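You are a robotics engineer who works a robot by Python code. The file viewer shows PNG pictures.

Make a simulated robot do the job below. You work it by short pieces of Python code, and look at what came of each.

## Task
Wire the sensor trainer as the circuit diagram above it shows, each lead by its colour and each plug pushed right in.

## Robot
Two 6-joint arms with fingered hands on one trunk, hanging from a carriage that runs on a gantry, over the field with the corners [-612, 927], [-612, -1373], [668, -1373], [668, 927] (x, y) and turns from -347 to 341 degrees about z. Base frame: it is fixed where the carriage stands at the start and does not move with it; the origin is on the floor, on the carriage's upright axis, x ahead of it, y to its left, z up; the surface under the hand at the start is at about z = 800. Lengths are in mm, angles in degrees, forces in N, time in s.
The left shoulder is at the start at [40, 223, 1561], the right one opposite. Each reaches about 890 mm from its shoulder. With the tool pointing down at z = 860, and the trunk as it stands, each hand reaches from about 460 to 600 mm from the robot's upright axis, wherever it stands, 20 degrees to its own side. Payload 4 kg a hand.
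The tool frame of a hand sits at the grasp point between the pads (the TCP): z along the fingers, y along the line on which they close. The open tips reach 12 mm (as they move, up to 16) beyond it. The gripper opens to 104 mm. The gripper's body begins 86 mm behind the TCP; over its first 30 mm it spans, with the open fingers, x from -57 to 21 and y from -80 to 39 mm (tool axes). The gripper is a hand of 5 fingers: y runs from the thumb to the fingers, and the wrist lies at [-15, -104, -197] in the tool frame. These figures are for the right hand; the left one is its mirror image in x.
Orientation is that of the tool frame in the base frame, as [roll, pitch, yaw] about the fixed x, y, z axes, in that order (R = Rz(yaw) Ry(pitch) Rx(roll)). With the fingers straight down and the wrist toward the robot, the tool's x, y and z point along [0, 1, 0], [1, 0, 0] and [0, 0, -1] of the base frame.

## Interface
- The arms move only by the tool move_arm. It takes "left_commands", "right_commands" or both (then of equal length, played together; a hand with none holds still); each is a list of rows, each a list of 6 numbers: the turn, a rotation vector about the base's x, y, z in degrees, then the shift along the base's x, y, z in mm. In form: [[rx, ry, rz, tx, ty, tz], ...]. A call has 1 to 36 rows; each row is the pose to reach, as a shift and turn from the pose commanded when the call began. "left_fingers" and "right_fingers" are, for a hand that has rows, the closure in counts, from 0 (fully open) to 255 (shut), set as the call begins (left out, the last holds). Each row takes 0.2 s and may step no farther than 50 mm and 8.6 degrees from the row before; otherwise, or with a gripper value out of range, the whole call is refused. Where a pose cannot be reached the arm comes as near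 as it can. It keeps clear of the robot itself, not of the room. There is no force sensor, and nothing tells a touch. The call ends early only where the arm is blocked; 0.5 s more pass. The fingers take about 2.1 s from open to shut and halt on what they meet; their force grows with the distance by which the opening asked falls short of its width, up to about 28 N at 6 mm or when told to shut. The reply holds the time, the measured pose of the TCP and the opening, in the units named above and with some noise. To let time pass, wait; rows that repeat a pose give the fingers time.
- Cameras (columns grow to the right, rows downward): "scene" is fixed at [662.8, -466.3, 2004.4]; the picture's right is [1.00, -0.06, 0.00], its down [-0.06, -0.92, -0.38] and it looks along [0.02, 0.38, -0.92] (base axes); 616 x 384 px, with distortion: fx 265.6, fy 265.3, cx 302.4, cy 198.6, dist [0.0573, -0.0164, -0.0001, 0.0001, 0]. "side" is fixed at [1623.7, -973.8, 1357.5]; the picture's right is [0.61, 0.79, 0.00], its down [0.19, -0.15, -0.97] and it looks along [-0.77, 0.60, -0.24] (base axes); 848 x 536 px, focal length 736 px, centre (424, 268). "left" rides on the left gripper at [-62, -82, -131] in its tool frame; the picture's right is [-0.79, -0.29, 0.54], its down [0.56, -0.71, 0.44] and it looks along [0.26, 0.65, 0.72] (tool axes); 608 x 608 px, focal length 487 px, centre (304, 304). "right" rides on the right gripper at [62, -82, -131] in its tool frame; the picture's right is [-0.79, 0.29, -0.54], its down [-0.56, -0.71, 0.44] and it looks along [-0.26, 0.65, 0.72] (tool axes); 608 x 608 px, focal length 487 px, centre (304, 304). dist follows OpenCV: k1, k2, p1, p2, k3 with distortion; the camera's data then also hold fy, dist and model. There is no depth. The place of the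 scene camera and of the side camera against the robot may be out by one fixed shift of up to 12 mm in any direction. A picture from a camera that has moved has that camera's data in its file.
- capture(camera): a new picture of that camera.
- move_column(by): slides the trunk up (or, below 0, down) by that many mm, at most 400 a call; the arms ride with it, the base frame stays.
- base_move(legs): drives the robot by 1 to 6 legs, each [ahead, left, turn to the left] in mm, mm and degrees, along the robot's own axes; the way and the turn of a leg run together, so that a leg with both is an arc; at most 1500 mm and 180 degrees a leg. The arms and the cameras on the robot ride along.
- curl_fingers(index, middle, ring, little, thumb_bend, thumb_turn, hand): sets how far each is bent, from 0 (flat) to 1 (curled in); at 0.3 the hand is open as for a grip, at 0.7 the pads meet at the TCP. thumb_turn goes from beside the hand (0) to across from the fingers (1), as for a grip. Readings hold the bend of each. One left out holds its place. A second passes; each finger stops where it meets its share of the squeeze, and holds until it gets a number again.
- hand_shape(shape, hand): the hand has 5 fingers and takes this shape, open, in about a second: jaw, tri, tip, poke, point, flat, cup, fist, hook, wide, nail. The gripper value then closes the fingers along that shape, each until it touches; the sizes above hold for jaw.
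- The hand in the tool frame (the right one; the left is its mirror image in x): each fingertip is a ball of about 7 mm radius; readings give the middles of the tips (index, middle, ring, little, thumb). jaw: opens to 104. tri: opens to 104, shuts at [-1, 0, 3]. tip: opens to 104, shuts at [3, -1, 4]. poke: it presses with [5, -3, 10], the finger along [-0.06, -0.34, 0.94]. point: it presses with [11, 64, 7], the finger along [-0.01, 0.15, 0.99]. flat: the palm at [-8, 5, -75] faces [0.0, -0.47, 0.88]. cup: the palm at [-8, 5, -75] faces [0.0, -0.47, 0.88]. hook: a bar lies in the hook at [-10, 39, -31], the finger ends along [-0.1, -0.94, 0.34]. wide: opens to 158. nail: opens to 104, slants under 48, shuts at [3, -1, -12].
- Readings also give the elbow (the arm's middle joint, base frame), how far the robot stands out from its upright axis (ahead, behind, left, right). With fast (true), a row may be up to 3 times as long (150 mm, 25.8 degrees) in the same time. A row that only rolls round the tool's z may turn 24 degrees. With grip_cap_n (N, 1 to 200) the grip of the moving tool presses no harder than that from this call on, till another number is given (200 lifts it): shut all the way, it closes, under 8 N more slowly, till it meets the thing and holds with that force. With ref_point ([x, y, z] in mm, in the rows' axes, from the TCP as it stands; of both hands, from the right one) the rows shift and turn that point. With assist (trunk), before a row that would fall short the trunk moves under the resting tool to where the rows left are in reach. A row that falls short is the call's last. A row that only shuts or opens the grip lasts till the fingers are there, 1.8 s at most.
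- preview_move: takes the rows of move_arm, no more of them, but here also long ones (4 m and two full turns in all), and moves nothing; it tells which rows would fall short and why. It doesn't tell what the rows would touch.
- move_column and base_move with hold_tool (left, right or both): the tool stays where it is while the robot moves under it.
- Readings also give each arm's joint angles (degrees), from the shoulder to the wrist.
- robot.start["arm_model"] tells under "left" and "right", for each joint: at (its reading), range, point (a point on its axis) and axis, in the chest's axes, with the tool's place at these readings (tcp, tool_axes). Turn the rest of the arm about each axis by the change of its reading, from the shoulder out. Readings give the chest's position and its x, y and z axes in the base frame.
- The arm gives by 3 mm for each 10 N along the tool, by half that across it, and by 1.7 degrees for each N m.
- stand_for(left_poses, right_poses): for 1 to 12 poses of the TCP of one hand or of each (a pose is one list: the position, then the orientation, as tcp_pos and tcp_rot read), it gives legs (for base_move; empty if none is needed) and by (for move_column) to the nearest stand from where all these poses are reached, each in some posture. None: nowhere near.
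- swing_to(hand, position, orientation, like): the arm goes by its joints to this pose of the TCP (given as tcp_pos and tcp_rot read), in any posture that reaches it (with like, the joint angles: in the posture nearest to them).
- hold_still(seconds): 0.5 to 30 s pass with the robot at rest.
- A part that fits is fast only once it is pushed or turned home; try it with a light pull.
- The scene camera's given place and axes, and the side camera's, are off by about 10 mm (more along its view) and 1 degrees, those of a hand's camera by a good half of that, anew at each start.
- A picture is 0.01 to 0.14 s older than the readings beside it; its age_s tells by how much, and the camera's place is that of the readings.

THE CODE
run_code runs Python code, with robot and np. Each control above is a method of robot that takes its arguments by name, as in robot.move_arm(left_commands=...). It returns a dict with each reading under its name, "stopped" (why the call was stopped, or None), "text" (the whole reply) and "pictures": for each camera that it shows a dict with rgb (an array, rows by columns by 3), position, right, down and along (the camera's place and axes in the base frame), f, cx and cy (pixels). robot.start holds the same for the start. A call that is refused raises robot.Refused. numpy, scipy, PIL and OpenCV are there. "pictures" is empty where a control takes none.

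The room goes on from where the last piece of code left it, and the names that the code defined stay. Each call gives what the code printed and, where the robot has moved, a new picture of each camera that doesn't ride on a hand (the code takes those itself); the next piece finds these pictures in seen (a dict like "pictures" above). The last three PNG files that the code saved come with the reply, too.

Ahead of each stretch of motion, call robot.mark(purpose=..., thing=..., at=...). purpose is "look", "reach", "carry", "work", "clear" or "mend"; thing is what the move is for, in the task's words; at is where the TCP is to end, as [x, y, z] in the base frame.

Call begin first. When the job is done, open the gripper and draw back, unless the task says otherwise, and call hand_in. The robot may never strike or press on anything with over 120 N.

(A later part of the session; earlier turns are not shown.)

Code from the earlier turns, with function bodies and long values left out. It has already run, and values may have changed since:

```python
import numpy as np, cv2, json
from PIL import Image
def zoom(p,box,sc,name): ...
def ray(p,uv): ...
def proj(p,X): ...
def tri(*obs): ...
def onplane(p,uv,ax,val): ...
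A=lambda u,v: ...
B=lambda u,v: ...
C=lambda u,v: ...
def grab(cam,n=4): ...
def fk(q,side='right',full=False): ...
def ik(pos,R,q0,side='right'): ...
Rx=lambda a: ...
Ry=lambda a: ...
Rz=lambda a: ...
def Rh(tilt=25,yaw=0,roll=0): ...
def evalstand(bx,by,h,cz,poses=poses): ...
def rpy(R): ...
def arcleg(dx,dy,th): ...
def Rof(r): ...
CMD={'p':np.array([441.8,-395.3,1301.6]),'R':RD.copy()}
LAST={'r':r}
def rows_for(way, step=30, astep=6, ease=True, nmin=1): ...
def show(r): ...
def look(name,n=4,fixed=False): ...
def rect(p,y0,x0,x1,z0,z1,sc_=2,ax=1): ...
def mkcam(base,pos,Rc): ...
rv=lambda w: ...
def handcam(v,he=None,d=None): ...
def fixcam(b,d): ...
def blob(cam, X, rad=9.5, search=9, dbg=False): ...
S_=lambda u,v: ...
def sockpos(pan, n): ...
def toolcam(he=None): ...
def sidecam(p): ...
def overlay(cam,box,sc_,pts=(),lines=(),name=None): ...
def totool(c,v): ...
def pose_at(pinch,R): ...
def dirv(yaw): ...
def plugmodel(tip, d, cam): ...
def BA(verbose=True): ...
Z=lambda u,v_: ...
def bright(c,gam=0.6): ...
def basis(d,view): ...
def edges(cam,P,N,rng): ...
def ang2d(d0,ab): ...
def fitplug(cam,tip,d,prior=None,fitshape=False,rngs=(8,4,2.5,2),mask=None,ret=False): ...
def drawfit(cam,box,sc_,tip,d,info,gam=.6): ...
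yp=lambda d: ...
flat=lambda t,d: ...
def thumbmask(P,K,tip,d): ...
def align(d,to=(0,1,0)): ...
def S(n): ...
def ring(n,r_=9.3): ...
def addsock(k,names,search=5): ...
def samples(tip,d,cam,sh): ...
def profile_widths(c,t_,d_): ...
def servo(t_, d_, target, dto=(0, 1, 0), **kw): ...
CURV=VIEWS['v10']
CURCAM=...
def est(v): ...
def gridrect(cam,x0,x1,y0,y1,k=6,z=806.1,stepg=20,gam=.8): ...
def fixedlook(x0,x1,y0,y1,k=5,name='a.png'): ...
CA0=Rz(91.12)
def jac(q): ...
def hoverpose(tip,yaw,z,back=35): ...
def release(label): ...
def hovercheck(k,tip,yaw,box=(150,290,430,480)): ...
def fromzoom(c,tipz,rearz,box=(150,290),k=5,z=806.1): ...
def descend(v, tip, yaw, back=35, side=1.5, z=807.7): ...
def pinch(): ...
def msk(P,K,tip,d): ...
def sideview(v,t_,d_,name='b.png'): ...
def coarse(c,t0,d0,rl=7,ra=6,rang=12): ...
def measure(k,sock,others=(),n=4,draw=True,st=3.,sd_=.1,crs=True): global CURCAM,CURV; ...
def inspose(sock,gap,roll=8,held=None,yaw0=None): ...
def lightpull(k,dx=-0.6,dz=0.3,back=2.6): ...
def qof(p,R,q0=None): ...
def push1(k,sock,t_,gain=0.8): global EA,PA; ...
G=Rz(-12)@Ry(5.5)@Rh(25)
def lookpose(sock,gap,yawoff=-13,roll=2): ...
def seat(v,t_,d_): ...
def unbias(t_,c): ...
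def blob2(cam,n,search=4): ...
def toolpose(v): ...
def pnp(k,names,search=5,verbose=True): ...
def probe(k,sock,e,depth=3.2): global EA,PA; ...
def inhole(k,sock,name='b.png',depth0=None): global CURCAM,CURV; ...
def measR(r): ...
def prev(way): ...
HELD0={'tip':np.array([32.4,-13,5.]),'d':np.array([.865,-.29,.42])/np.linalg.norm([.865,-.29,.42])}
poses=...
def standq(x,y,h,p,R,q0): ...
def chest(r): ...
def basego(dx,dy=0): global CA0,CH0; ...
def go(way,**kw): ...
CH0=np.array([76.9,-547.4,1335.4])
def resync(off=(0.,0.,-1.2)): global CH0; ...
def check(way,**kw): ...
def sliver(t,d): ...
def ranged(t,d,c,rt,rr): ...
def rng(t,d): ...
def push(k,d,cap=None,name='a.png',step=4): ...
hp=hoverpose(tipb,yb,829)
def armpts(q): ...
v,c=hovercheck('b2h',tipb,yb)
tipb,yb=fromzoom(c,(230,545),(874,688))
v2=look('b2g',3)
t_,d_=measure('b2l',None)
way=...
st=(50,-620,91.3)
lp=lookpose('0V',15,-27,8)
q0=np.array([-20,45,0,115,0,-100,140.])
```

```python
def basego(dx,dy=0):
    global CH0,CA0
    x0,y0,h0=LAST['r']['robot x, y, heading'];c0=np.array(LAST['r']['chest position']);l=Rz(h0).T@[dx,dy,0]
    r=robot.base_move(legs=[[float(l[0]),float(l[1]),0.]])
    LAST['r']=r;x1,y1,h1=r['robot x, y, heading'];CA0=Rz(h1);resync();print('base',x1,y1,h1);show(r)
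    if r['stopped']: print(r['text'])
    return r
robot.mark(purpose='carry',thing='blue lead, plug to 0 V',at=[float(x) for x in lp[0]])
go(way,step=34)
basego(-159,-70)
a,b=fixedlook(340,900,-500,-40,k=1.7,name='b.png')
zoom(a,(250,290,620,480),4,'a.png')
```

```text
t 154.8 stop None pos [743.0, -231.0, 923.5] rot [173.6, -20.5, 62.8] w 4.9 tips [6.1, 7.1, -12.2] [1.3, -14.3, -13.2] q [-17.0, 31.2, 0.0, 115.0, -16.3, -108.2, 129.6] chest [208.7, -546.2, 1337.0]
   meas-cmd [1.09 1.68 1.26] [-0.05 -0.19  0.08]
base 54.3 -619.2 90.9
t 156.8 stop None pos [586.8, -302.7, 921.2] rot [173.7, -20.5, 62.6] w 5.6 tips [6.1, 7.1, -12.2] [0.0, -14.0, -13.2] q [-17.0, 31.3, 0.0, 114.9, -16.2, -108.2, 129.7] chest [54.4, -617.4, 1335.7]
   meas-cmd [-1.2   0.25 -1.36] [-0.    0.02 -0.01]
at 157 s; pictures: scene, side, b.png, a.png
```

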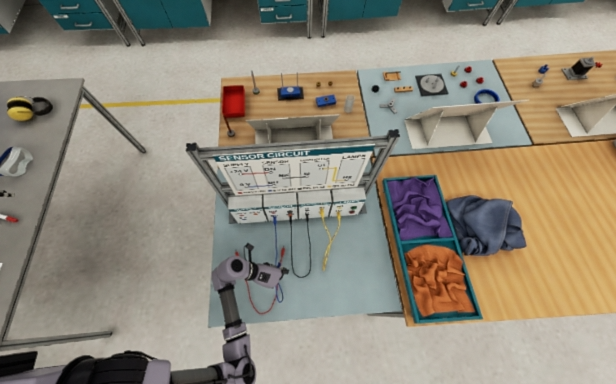

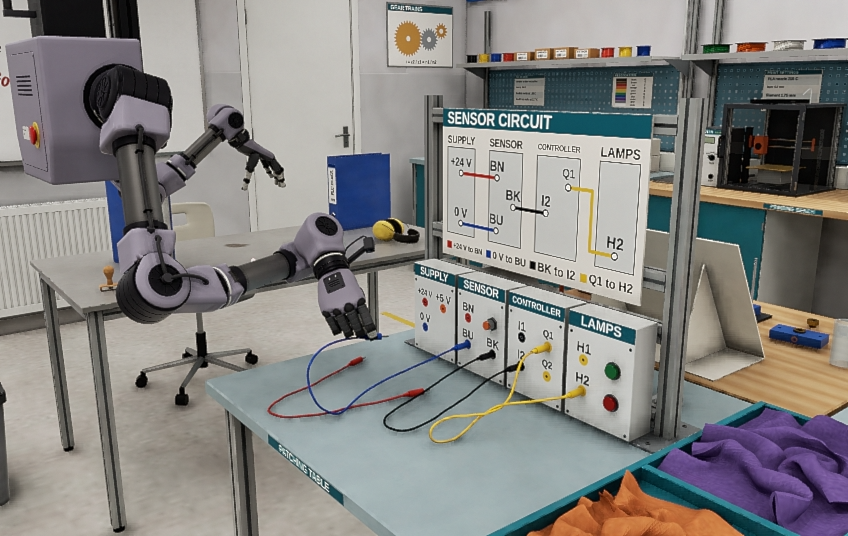

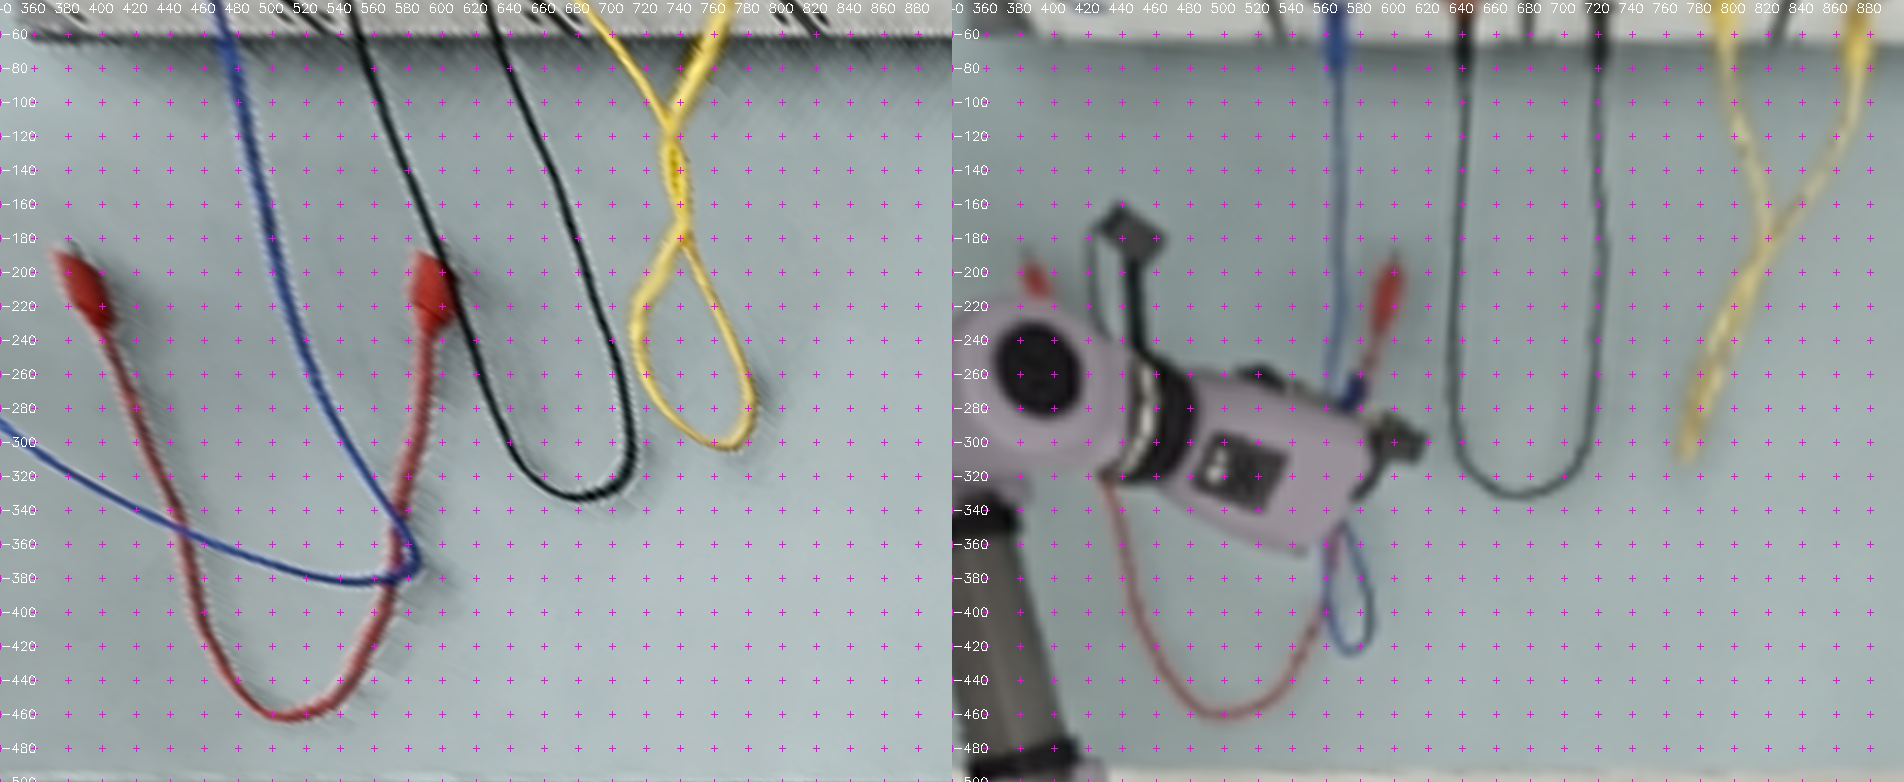

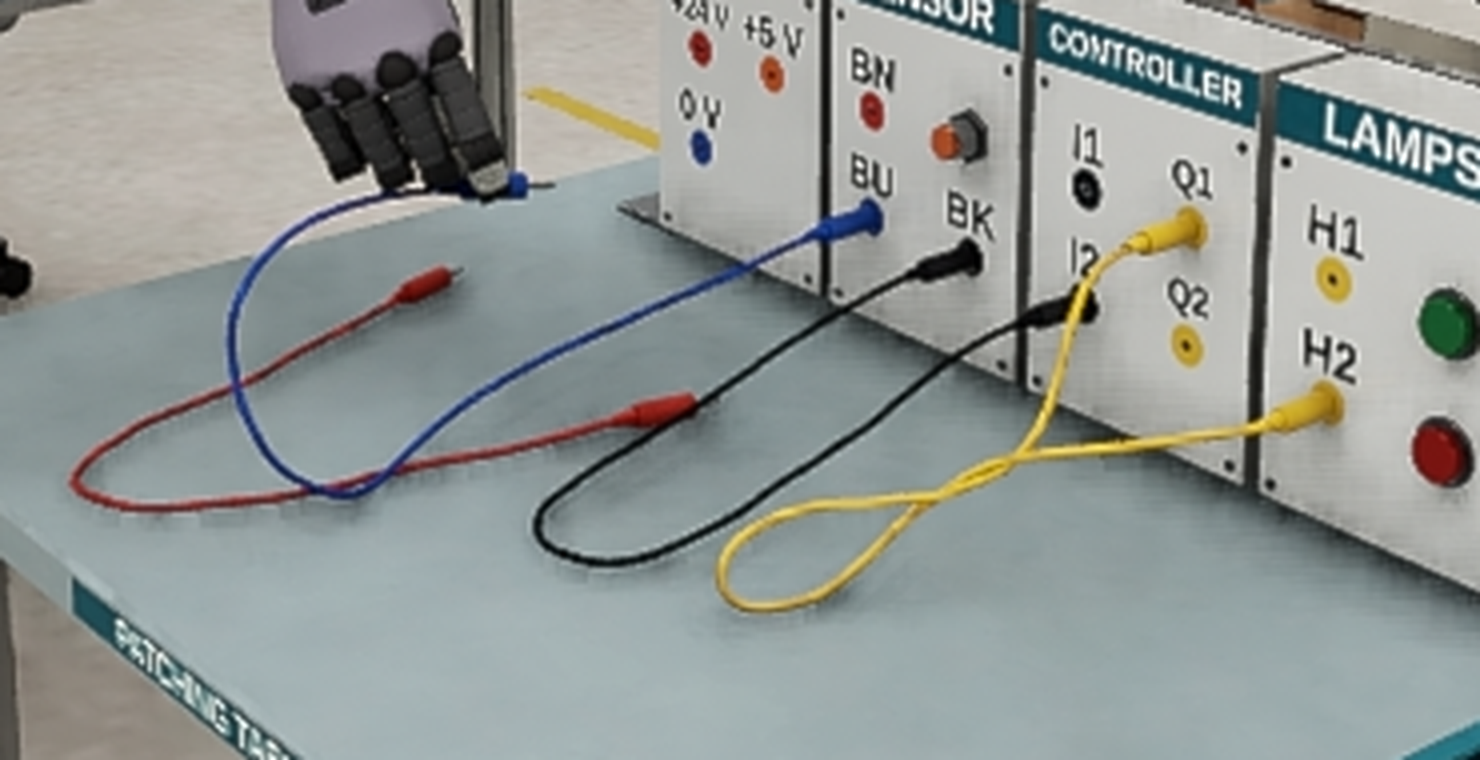

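```python
lp=lookpose('0V',15,-27,8)
way=[pose_at([490,-300,960],Rx(-3)@Rz(-12)@Ry(-2)@G),pose_at([430,-262,955],Rz(-12)@Ry(3)@G),(lp[0]+[0,-70,42],Rz(8)@lp[1]),(lp[0]+[-3,-24,6],Rz(2)@lp[1]),lp]
check(way,step=34)
rows=rows_for(way,34,6,True,1)
if robot.preview_move(right_commands=rows)['text'].startswith('every row'):
    robot.mark(purpose='carry',thing='blue lead, plug to 0 V',at=[float(x) for x in lp[0]])
    go(way,step=34)
    t_,d_=measure('b2m','0V',['24V','5V']);seat(CURV,t_,d_);rng(t_,d_);cs,o=sideview(CURV,unbias(t_,CURCAM),d_,'c.png');print('socket in side zoom',(proj(cs,S('0V'))-o)*24)
    a,b=fixedlook(340,760,-500,-40,k=2,name='b.png')
```

```text
[[ 572. -302.  927.  -17.   29.    0.  117.  -18. -109.  128.    0.]
 [ 551. -302.  932.  -16.   26.    0.  120.  -20. -109.  125.    0.]
 [ 525. -301.  938.  -16.   21.    0.  123.  -23. -110.  122.    0.]
 [ 497. -300.  946.  -15.   15.    0.  126.  -28. -109.  118.    0.]
 [ 469. -286.  945.  -12.    8.    0.  126.  -32. -108.  114.    0.]
 [ 441. -268.  943.   -9.    2.    0.  124.  -36. -106.  112.    0.]
 [ 427. -243.  932.   -5.   -1.    0.  119.  -37. -105.  114.    0.]
 [ 424. -214.  915.   -1.   -1.    0.  112.  -36. -104.  119.    0.]
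 [ 421. -187.  898.    3.   -1.    0.  105.  -34. -103.  123.    0.]
 [ 419. -163.  881.    7.   -1.    0.   97.  -33. -101.  128.    0.]
 [ 417. -142.  865.   10.   -2.    0.   90.  -33.  -99.  133.    0.]
 [ 418. -124.  855.   14.   -2.    0.   83.  -33.  -98.  136.    0.]
 [ 420. -108.  851.   17.   -1.    0.   78.  -33.  -97.  138.    0.]]
every row is in reach
t 159.8 stop None pos [417.9, -107.6, 848.5] rot [-165.4, -22.7, 43.5] w 4.6 tips [6.3, 6.3, -11.8] [0.0, -14.0, -13.2] q [16.6, -1.0, 0.0, 78.4, -32.5, -96.6, 138.8] chest [53.9, -617.7, 1335.7]
   meas-cmd [-1.7   0.2  -2.11] [ 0.38 -0.08 -0.2 ]
pnp [ 0.17  1.21  0.23 -0.01  0.    0.  ] {'24V': [-0.11, -0.0]}
plug [432.35 -75.45 861.6 ] (-25.62, 2.84) sg [0.45 0.   1.38 1.07 3.64] tool {'tip': array([ 33.41, -12.81,   3.63]), 'd': array([ 0.88, -0.26,  0.39])} prior [432.52 -75.92 860.76] (-27.1, 0.34)
tip-socket [  0.   -13.47   0.43]
pinch is 35.4 behind tip; axis relative to tip centres [-0.11  0.19 -2.41]
range 148.03 150.33
socket in side zoom [966.92 357.8 ]
at 160 s; pictures: scene, side, a.png, c.png, b.png
```

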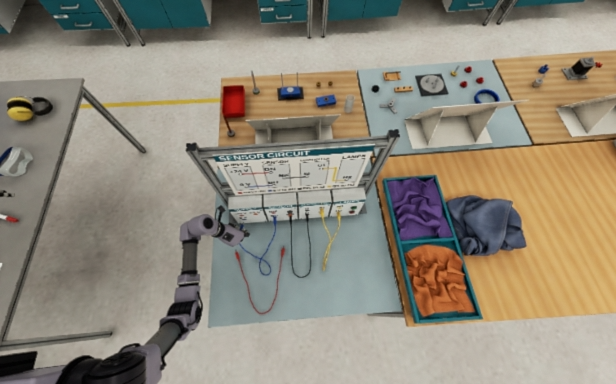

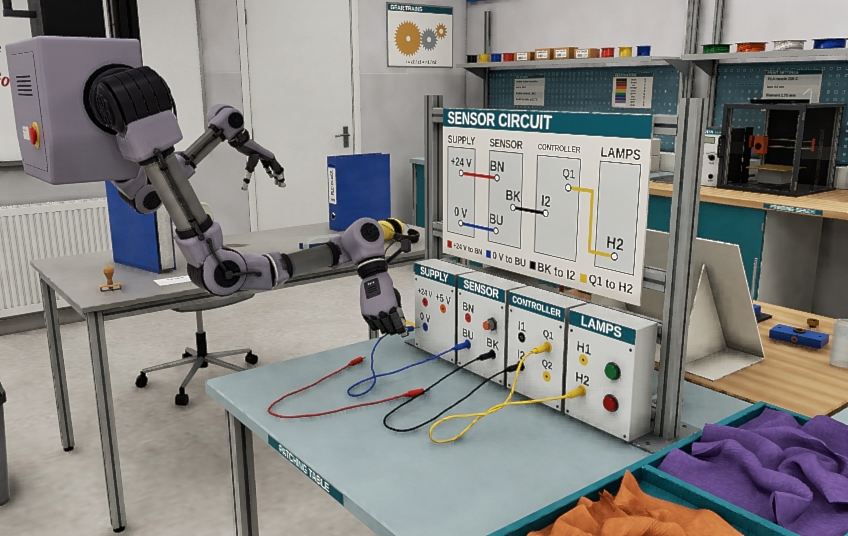

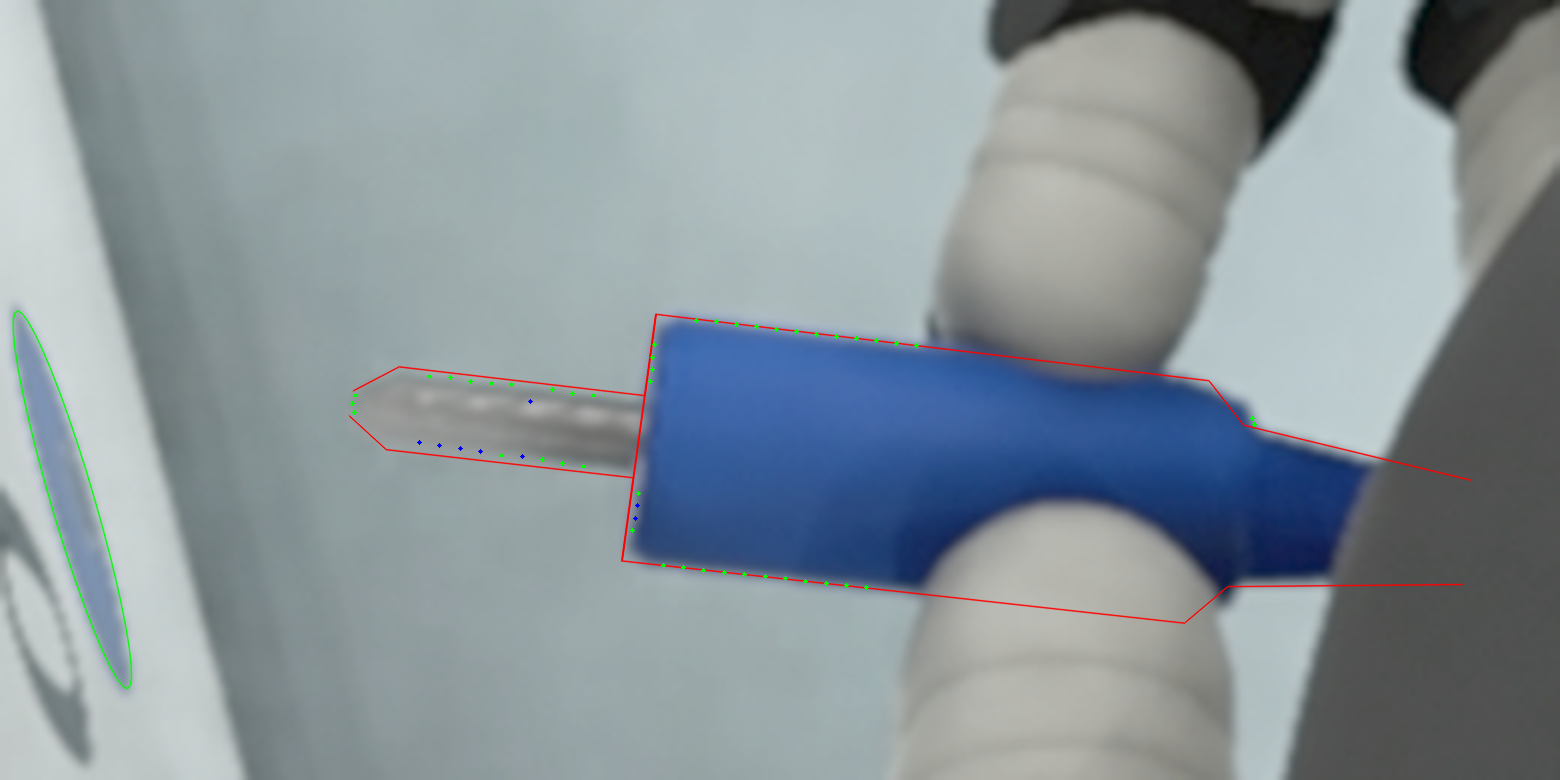

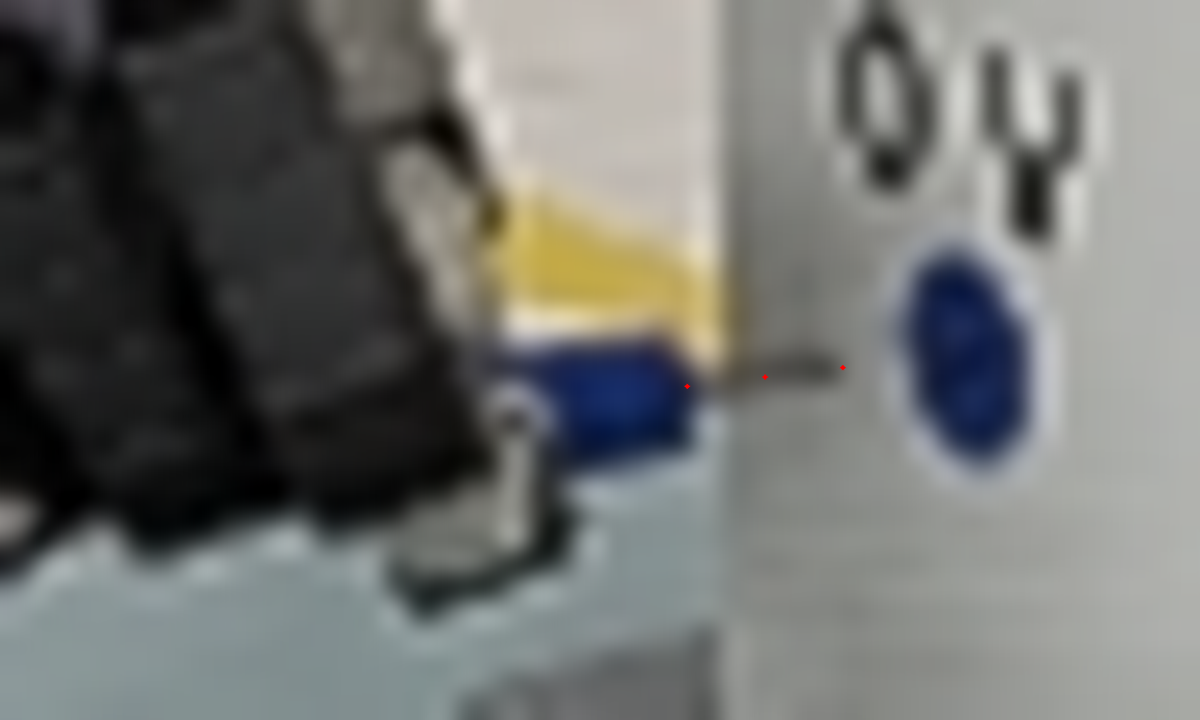

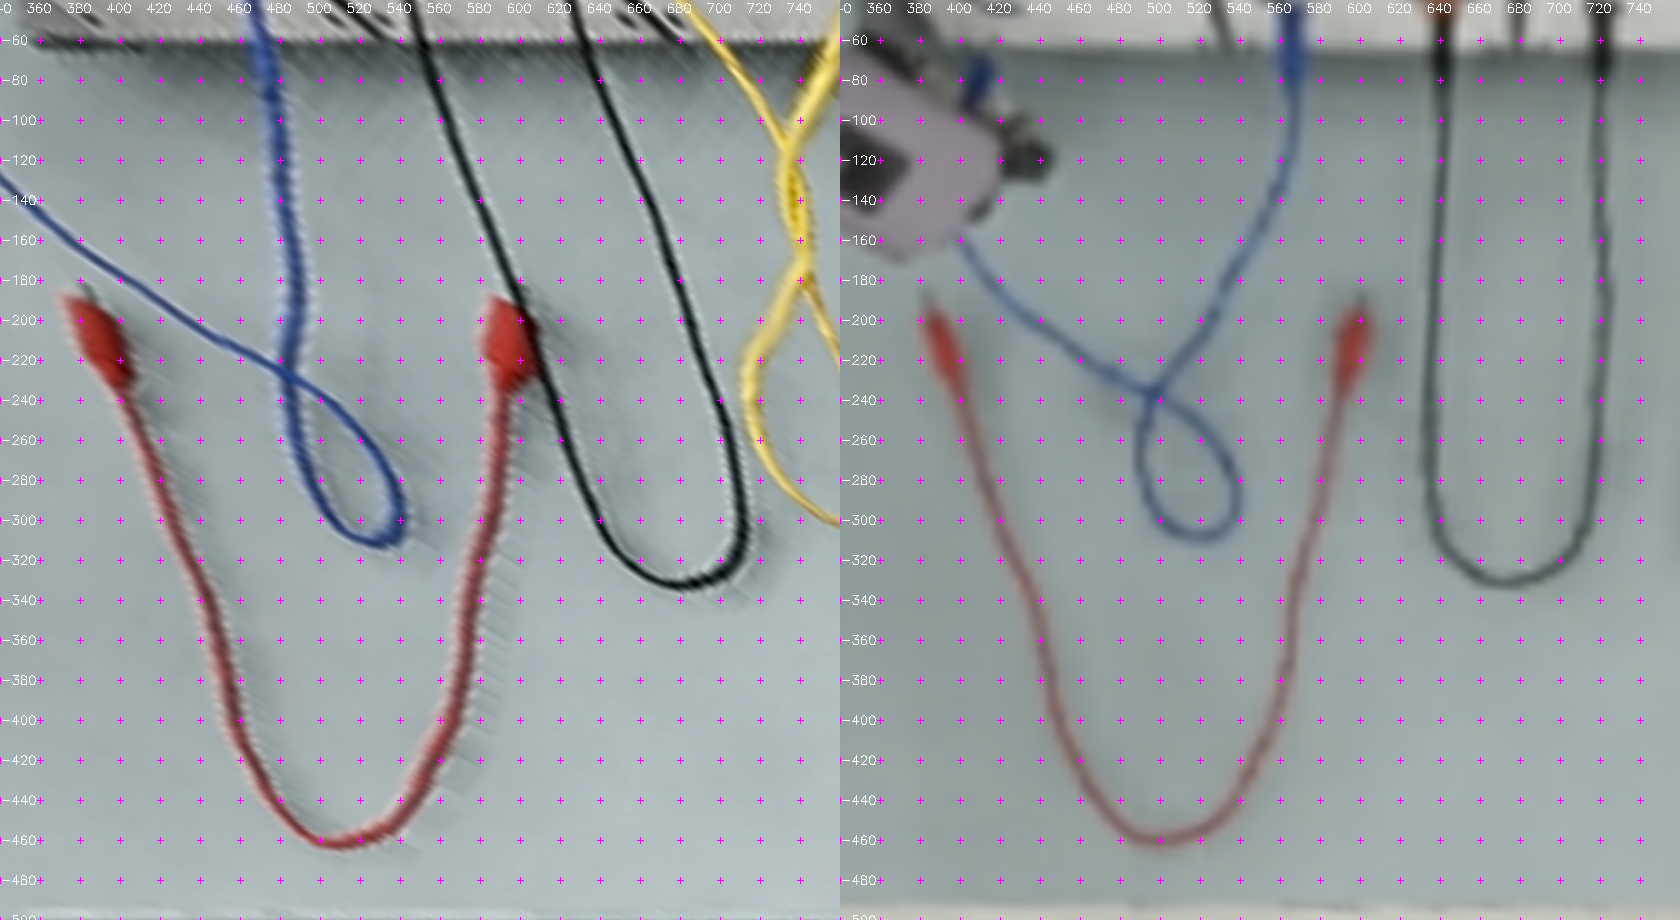

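```python
RT,RR=147.4,148.5
t2,d2=ranged(t_,d_,CURCAM,RT,RR);print(t2-S('0V'),yp(d2))
HELD=CURV['held']
robot.mark(purpose='carry',thing='blue lead, plug to 0 V',at=[float(x) for x in inspose('0V',3,8)[0]])
servo(t2,d2,S('0V')+[-1.2,-3.8,-0.3],dto=dirv(0.7),step=8,astep=5)
t_,d_=measure('b2n','0V',['24V','5V']);rng(t_,d_)
t2,d2=ranged(t_,d_,CURCAM,RT,RR);print('e',t2-S('0V'),yp(d2))
Image.fromarray(CURV['rgb']).resize((1000,1000),Image.LANCZOS).save('b.png')
```

```text
[ -0.19 -13.47   1.03] (-26.04, 1.36)
t 161.6 stop None pos [432.6, -101.7, 847.9] rot [-166.3, -21.4, 70.9] w 4.9 tips [6.2, 6.6, -10.9] [0.9, -13.8, -12.7] q [11.0, 4.1, 0.0, 86.3, -25.2, -86.2, 113.4] chest [53.9, -617.7, 1335.7]
   meas-cmd [-1.39 -0.72 -2.18] [0.23 0.09 0.13]
pnp [-0.13  1.27  0.69 -0.01  0.01 -0.03] {'0V': [-0.04, 0.1], '24V': [-0.27, -0.15], '5V': [0.28, -0.04]}
plug [432.81 -65.93 859.36] (-1.82, 1.07) sg [0.11 0.03 0.26 0.23 0.42] tool {'tip': array([ 34.24, -10.58,   4.56]), 'd': array([ 0.9 , -0.21,  0.39])} prior [430.54 -66.51 860.39] (1.33, 1.25)
tip-socket [ 0.46 -3.94 -1.81]
range 149.71 151.03
e [-0.2  -4.23  0.39] (-1.89, 0.82)
at 162 s; pictures: scene, side, a.png, b.png
```

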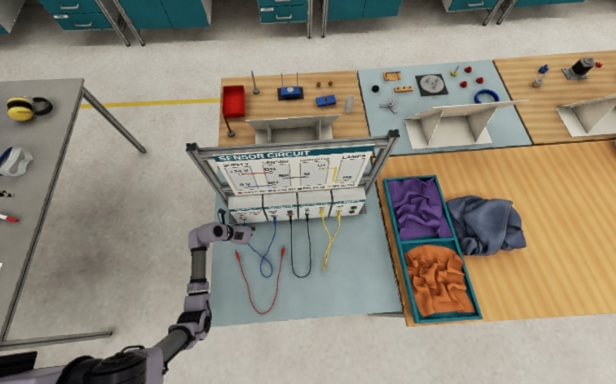

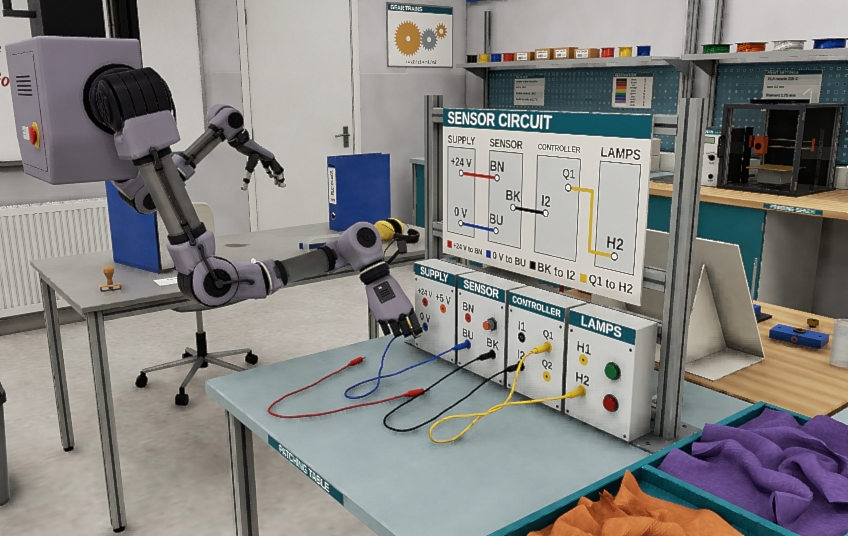

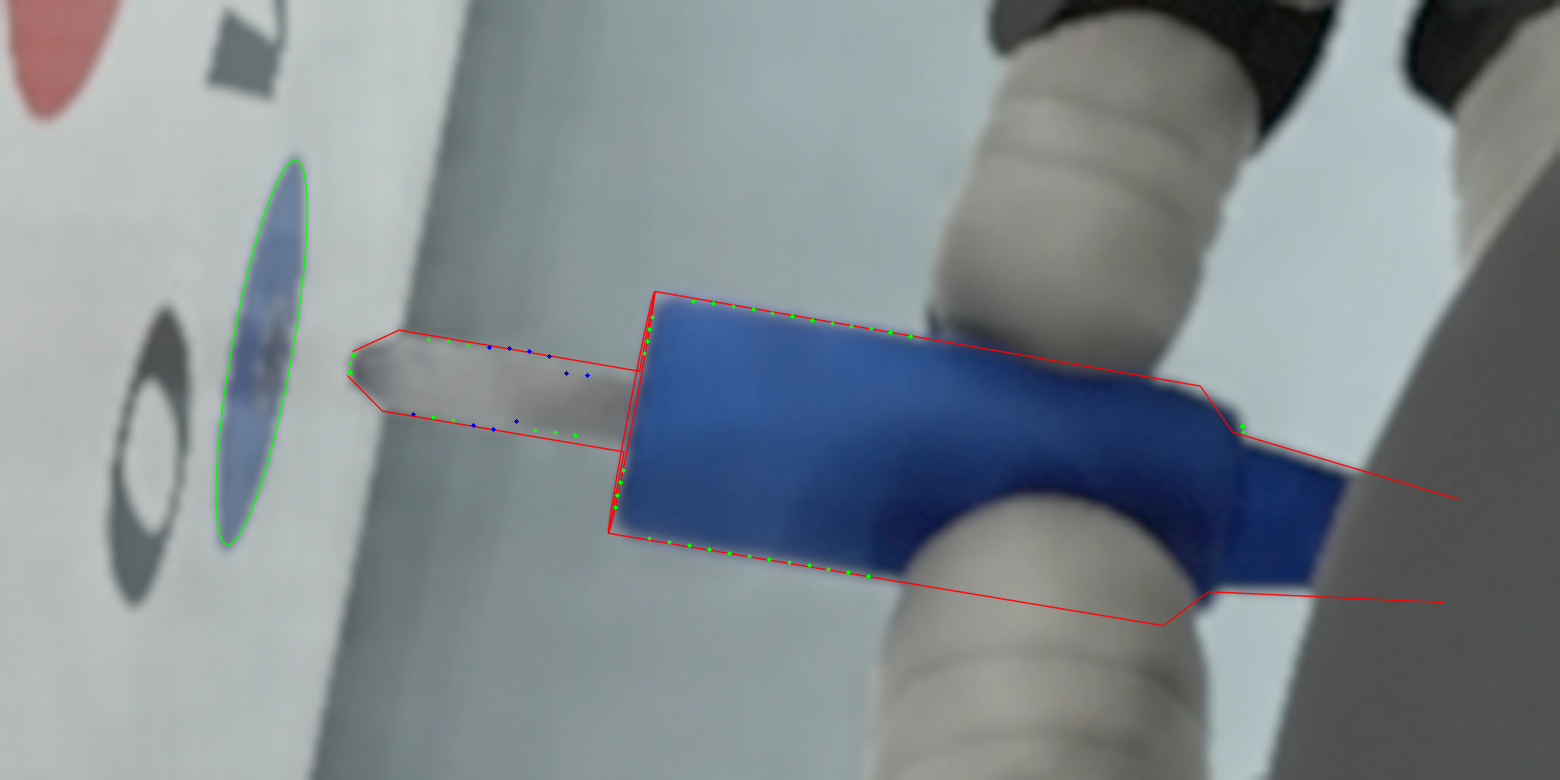

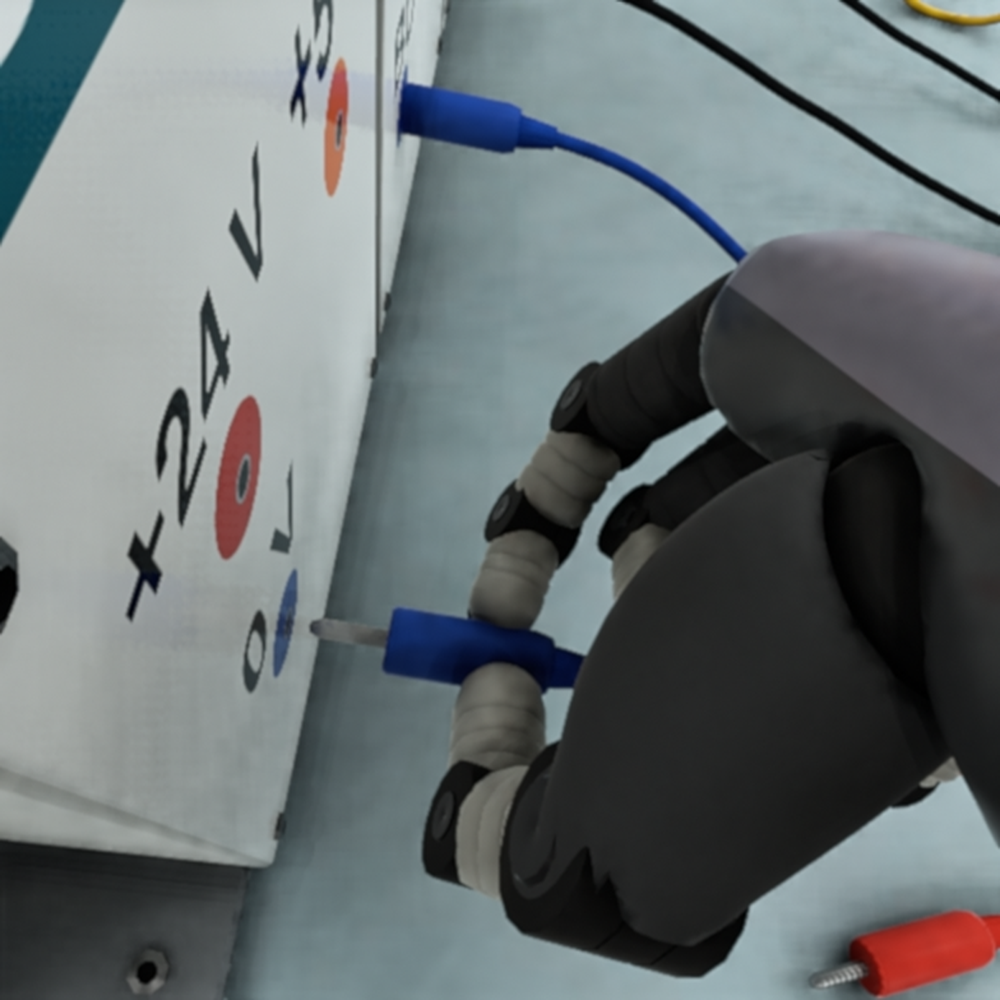

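```python
robot.mark(purpose='work',thing='blue plug into 0 V',at=[float(x) for x in CMD['p']+[0,19,0]])
v=probe('b2p','0V',np.array([0.0,-4.2,0.1]))
```

```text
t 162.8 stop None pos [433.4, -94.3, 849.6] rot [-166.3, -21.4, 70.9] w 5.0 tips [6.3, 7.1, -12.0] [0.9, -13.8, -12.7] q [12.3, 4.1, 0.0, 84.7, -25.1, -85.8, 113.5] chest [53.9, -617.9, 1335.7]
   meas-cmd [-0.39 -0.72 -0.48] [0.23 0.09 0.13]
hand moved [0.41 5.13 0.99] cmd [-0.2  5.1  0.1]
at 163 s; pictures: scene, side, a.png
```

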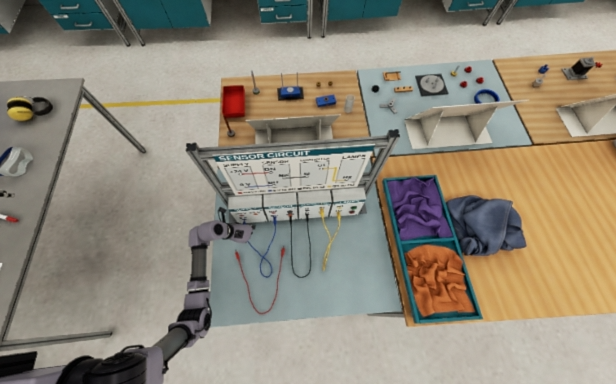

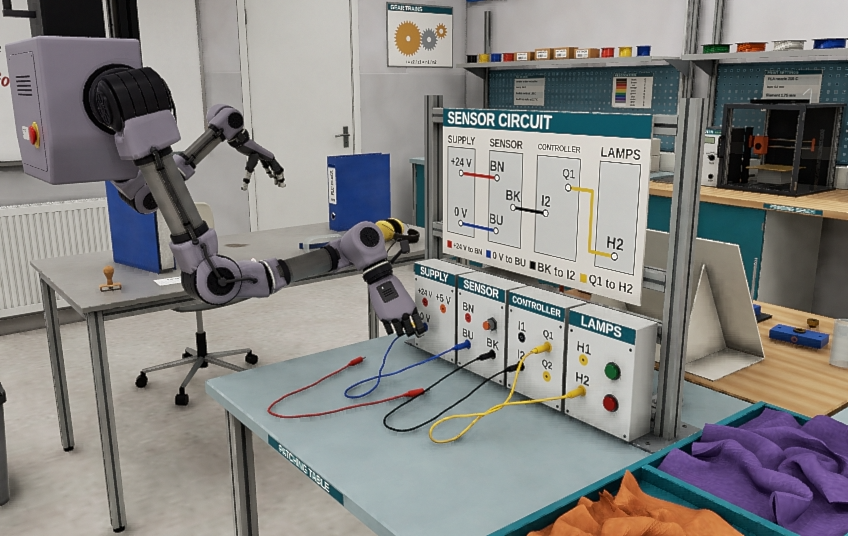

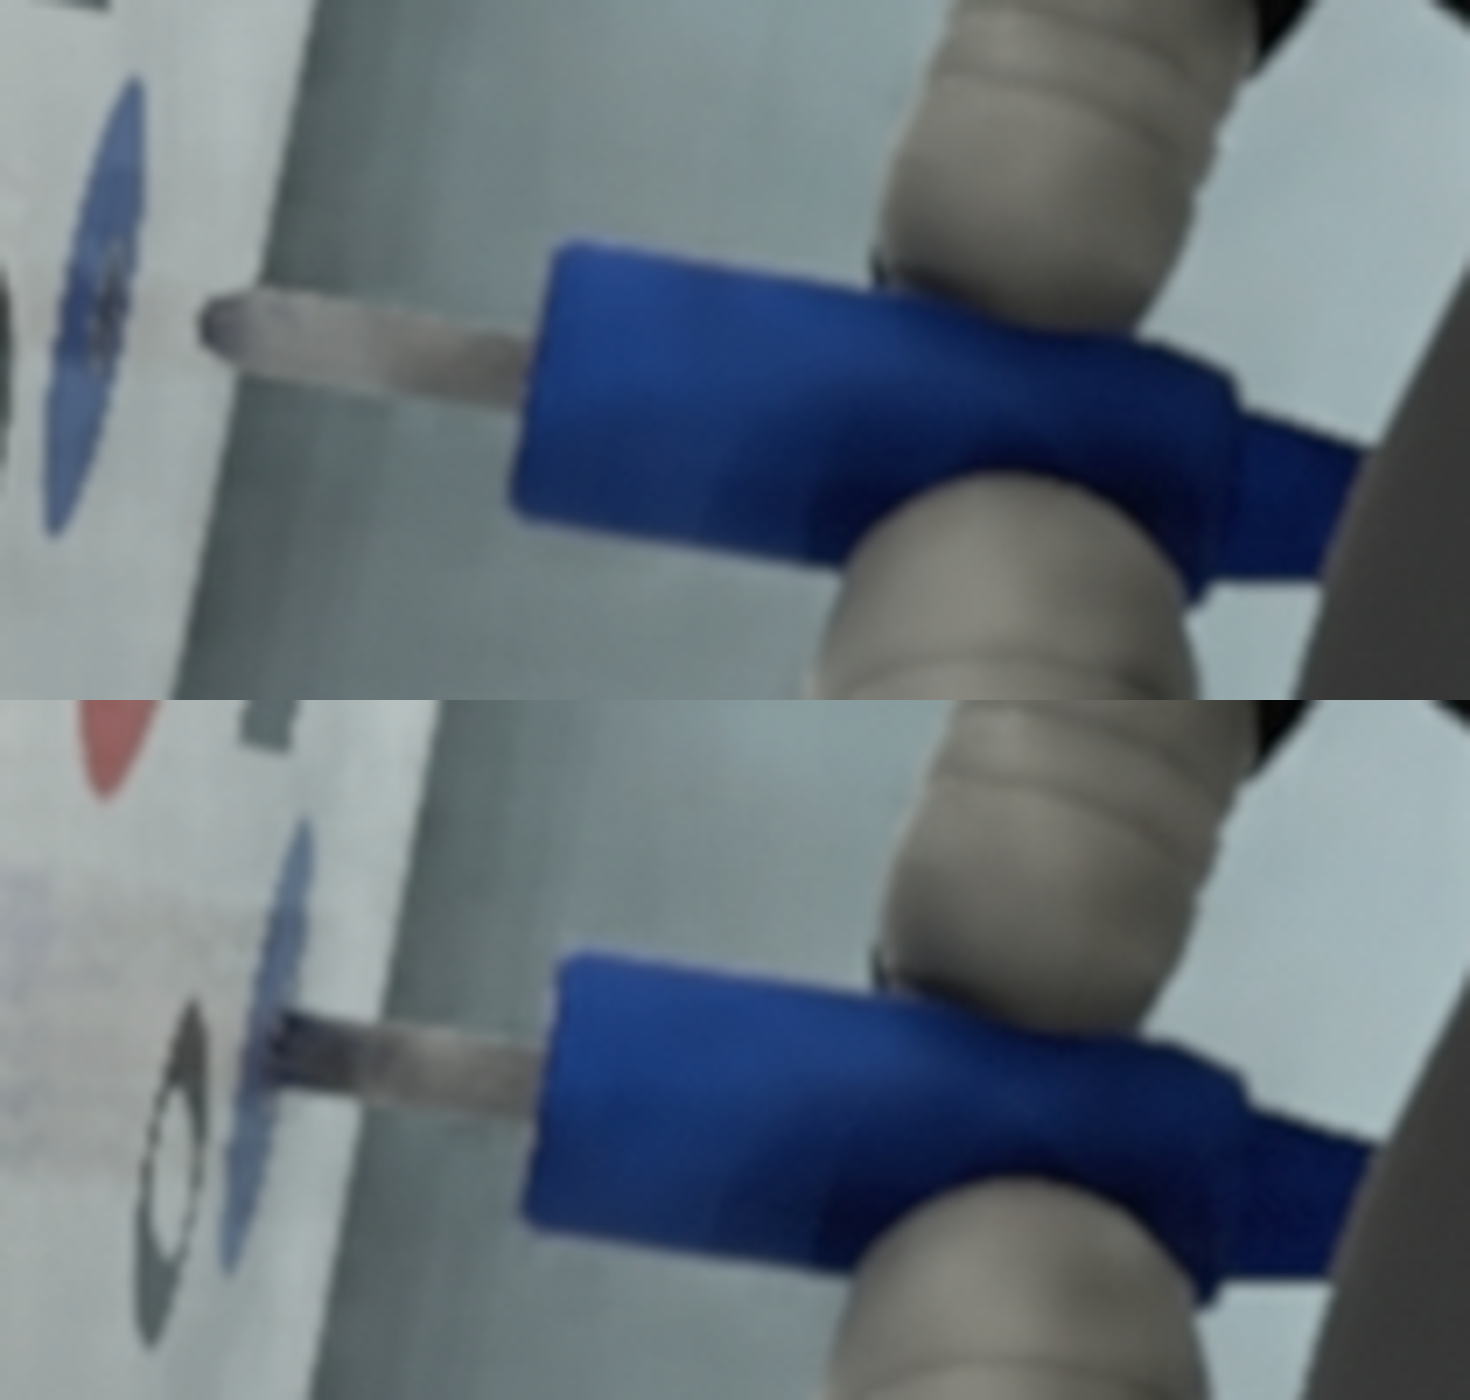

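```python
v=push('b2q',[-1.2,13,0.7],22)
```

```text
t 163.6 stop None pos [432.1, -88.2, 849.8] rot [-166.5, -21.1, 70.7] w 5.1 tips [6.3, 7.1, -12.0] [0.0, -12.9, -14.1] q [13.5, 3.8, 0.0, 83.2, -25.5, -85.6, 113.7] chest [53.3, -618.2, 1336.6]
   meas-cmd [-0.69 -2.52 -0.88] [-0.12  0.01 -0.14]
hand moved [-0.96 11.2   1.9 ] cmd [-1.2 13.   0.7] cam [ 387.2  -68.3 1009.2]
at 164 s; pictures: scene, side, a.png
```

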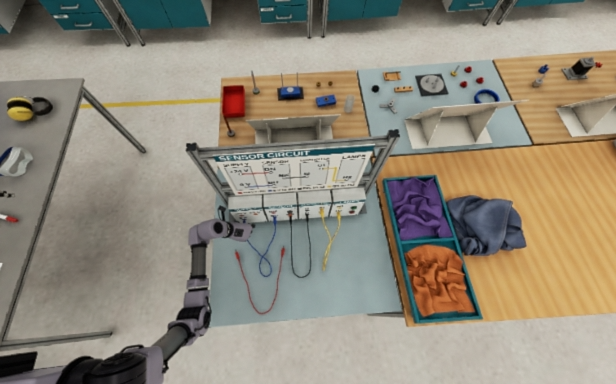

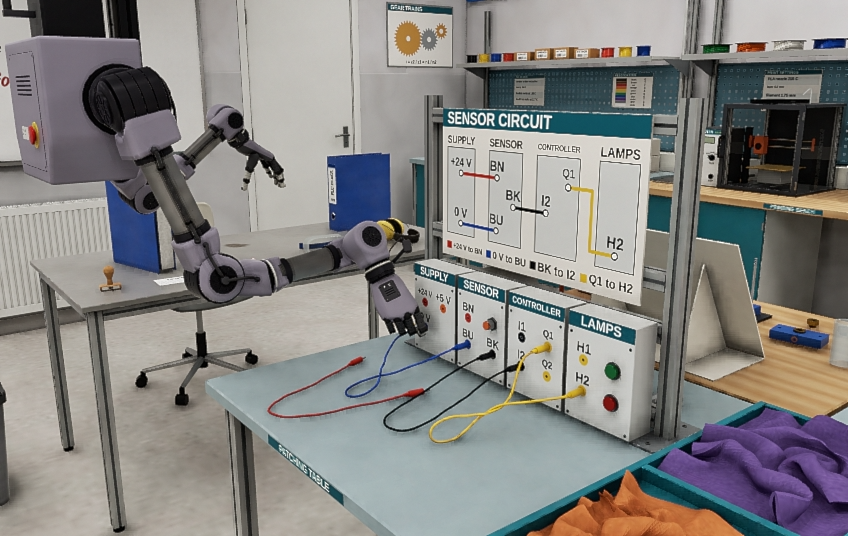

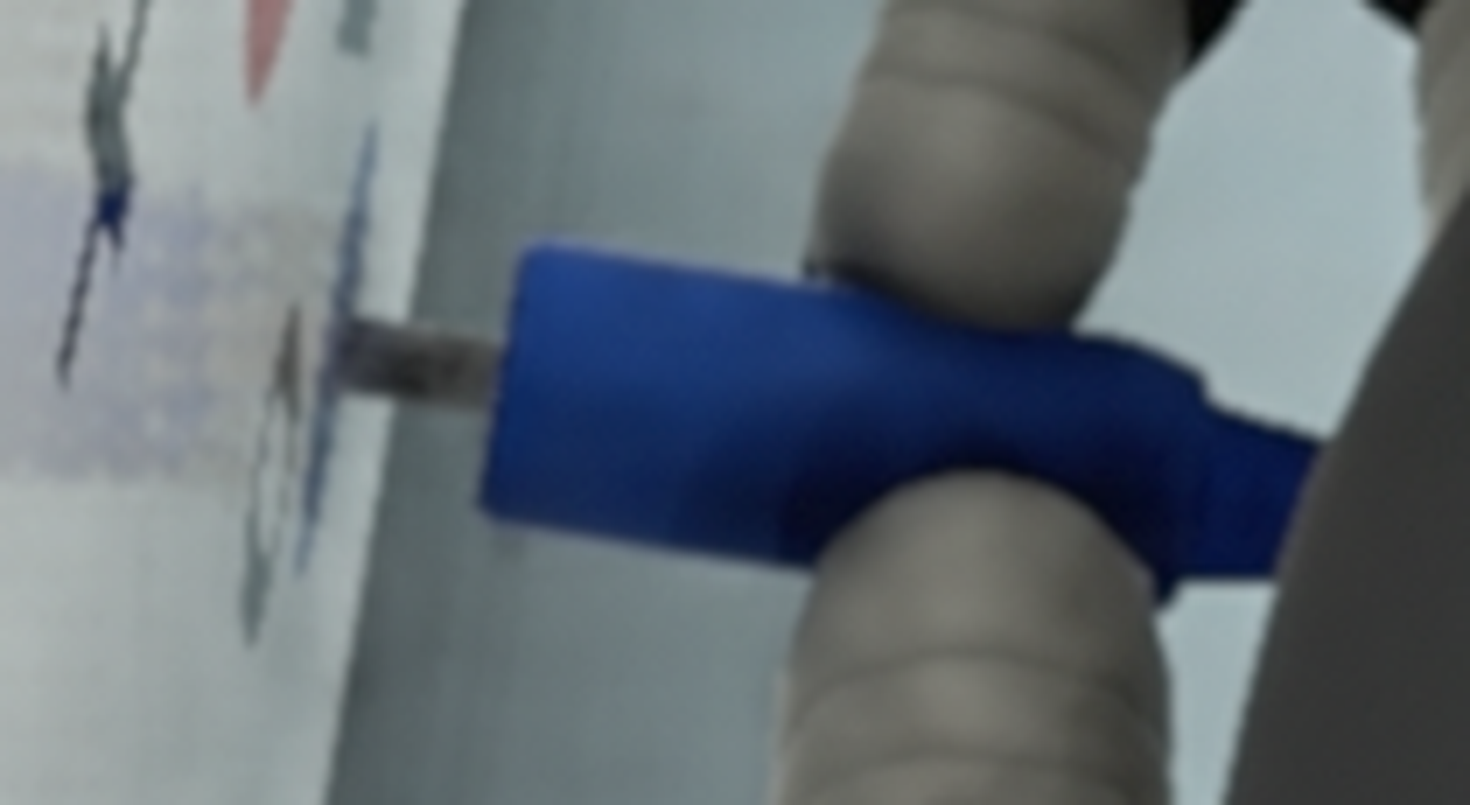

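```python
v=push('b2r',[-2.2,26.5,1.7],25)
```

```text
t 164.8 stop None pos [433.1, -82.8, 847.5] rot [-166.6, -20.7, 70.6] w 4.8 tips [6.3, 7.1, -12.0] [-2.4, -11.3, -15.0] q [15.2, 3.7, 0.0, 80.9, -25.7, -85.4, 113.9] chest [53.4, -620.0, 1335.8]
   meas-cmd [  1.31 -10.62  -4.18] [-0.53  0.05 -0.28]
hand moved [ 0.03 16.63 -0.22] cmd [-2.2 26.5  1.7] cam [ 388.8  -62.  1007. ]
at 165 s; pictures: scene, side, a.png
```

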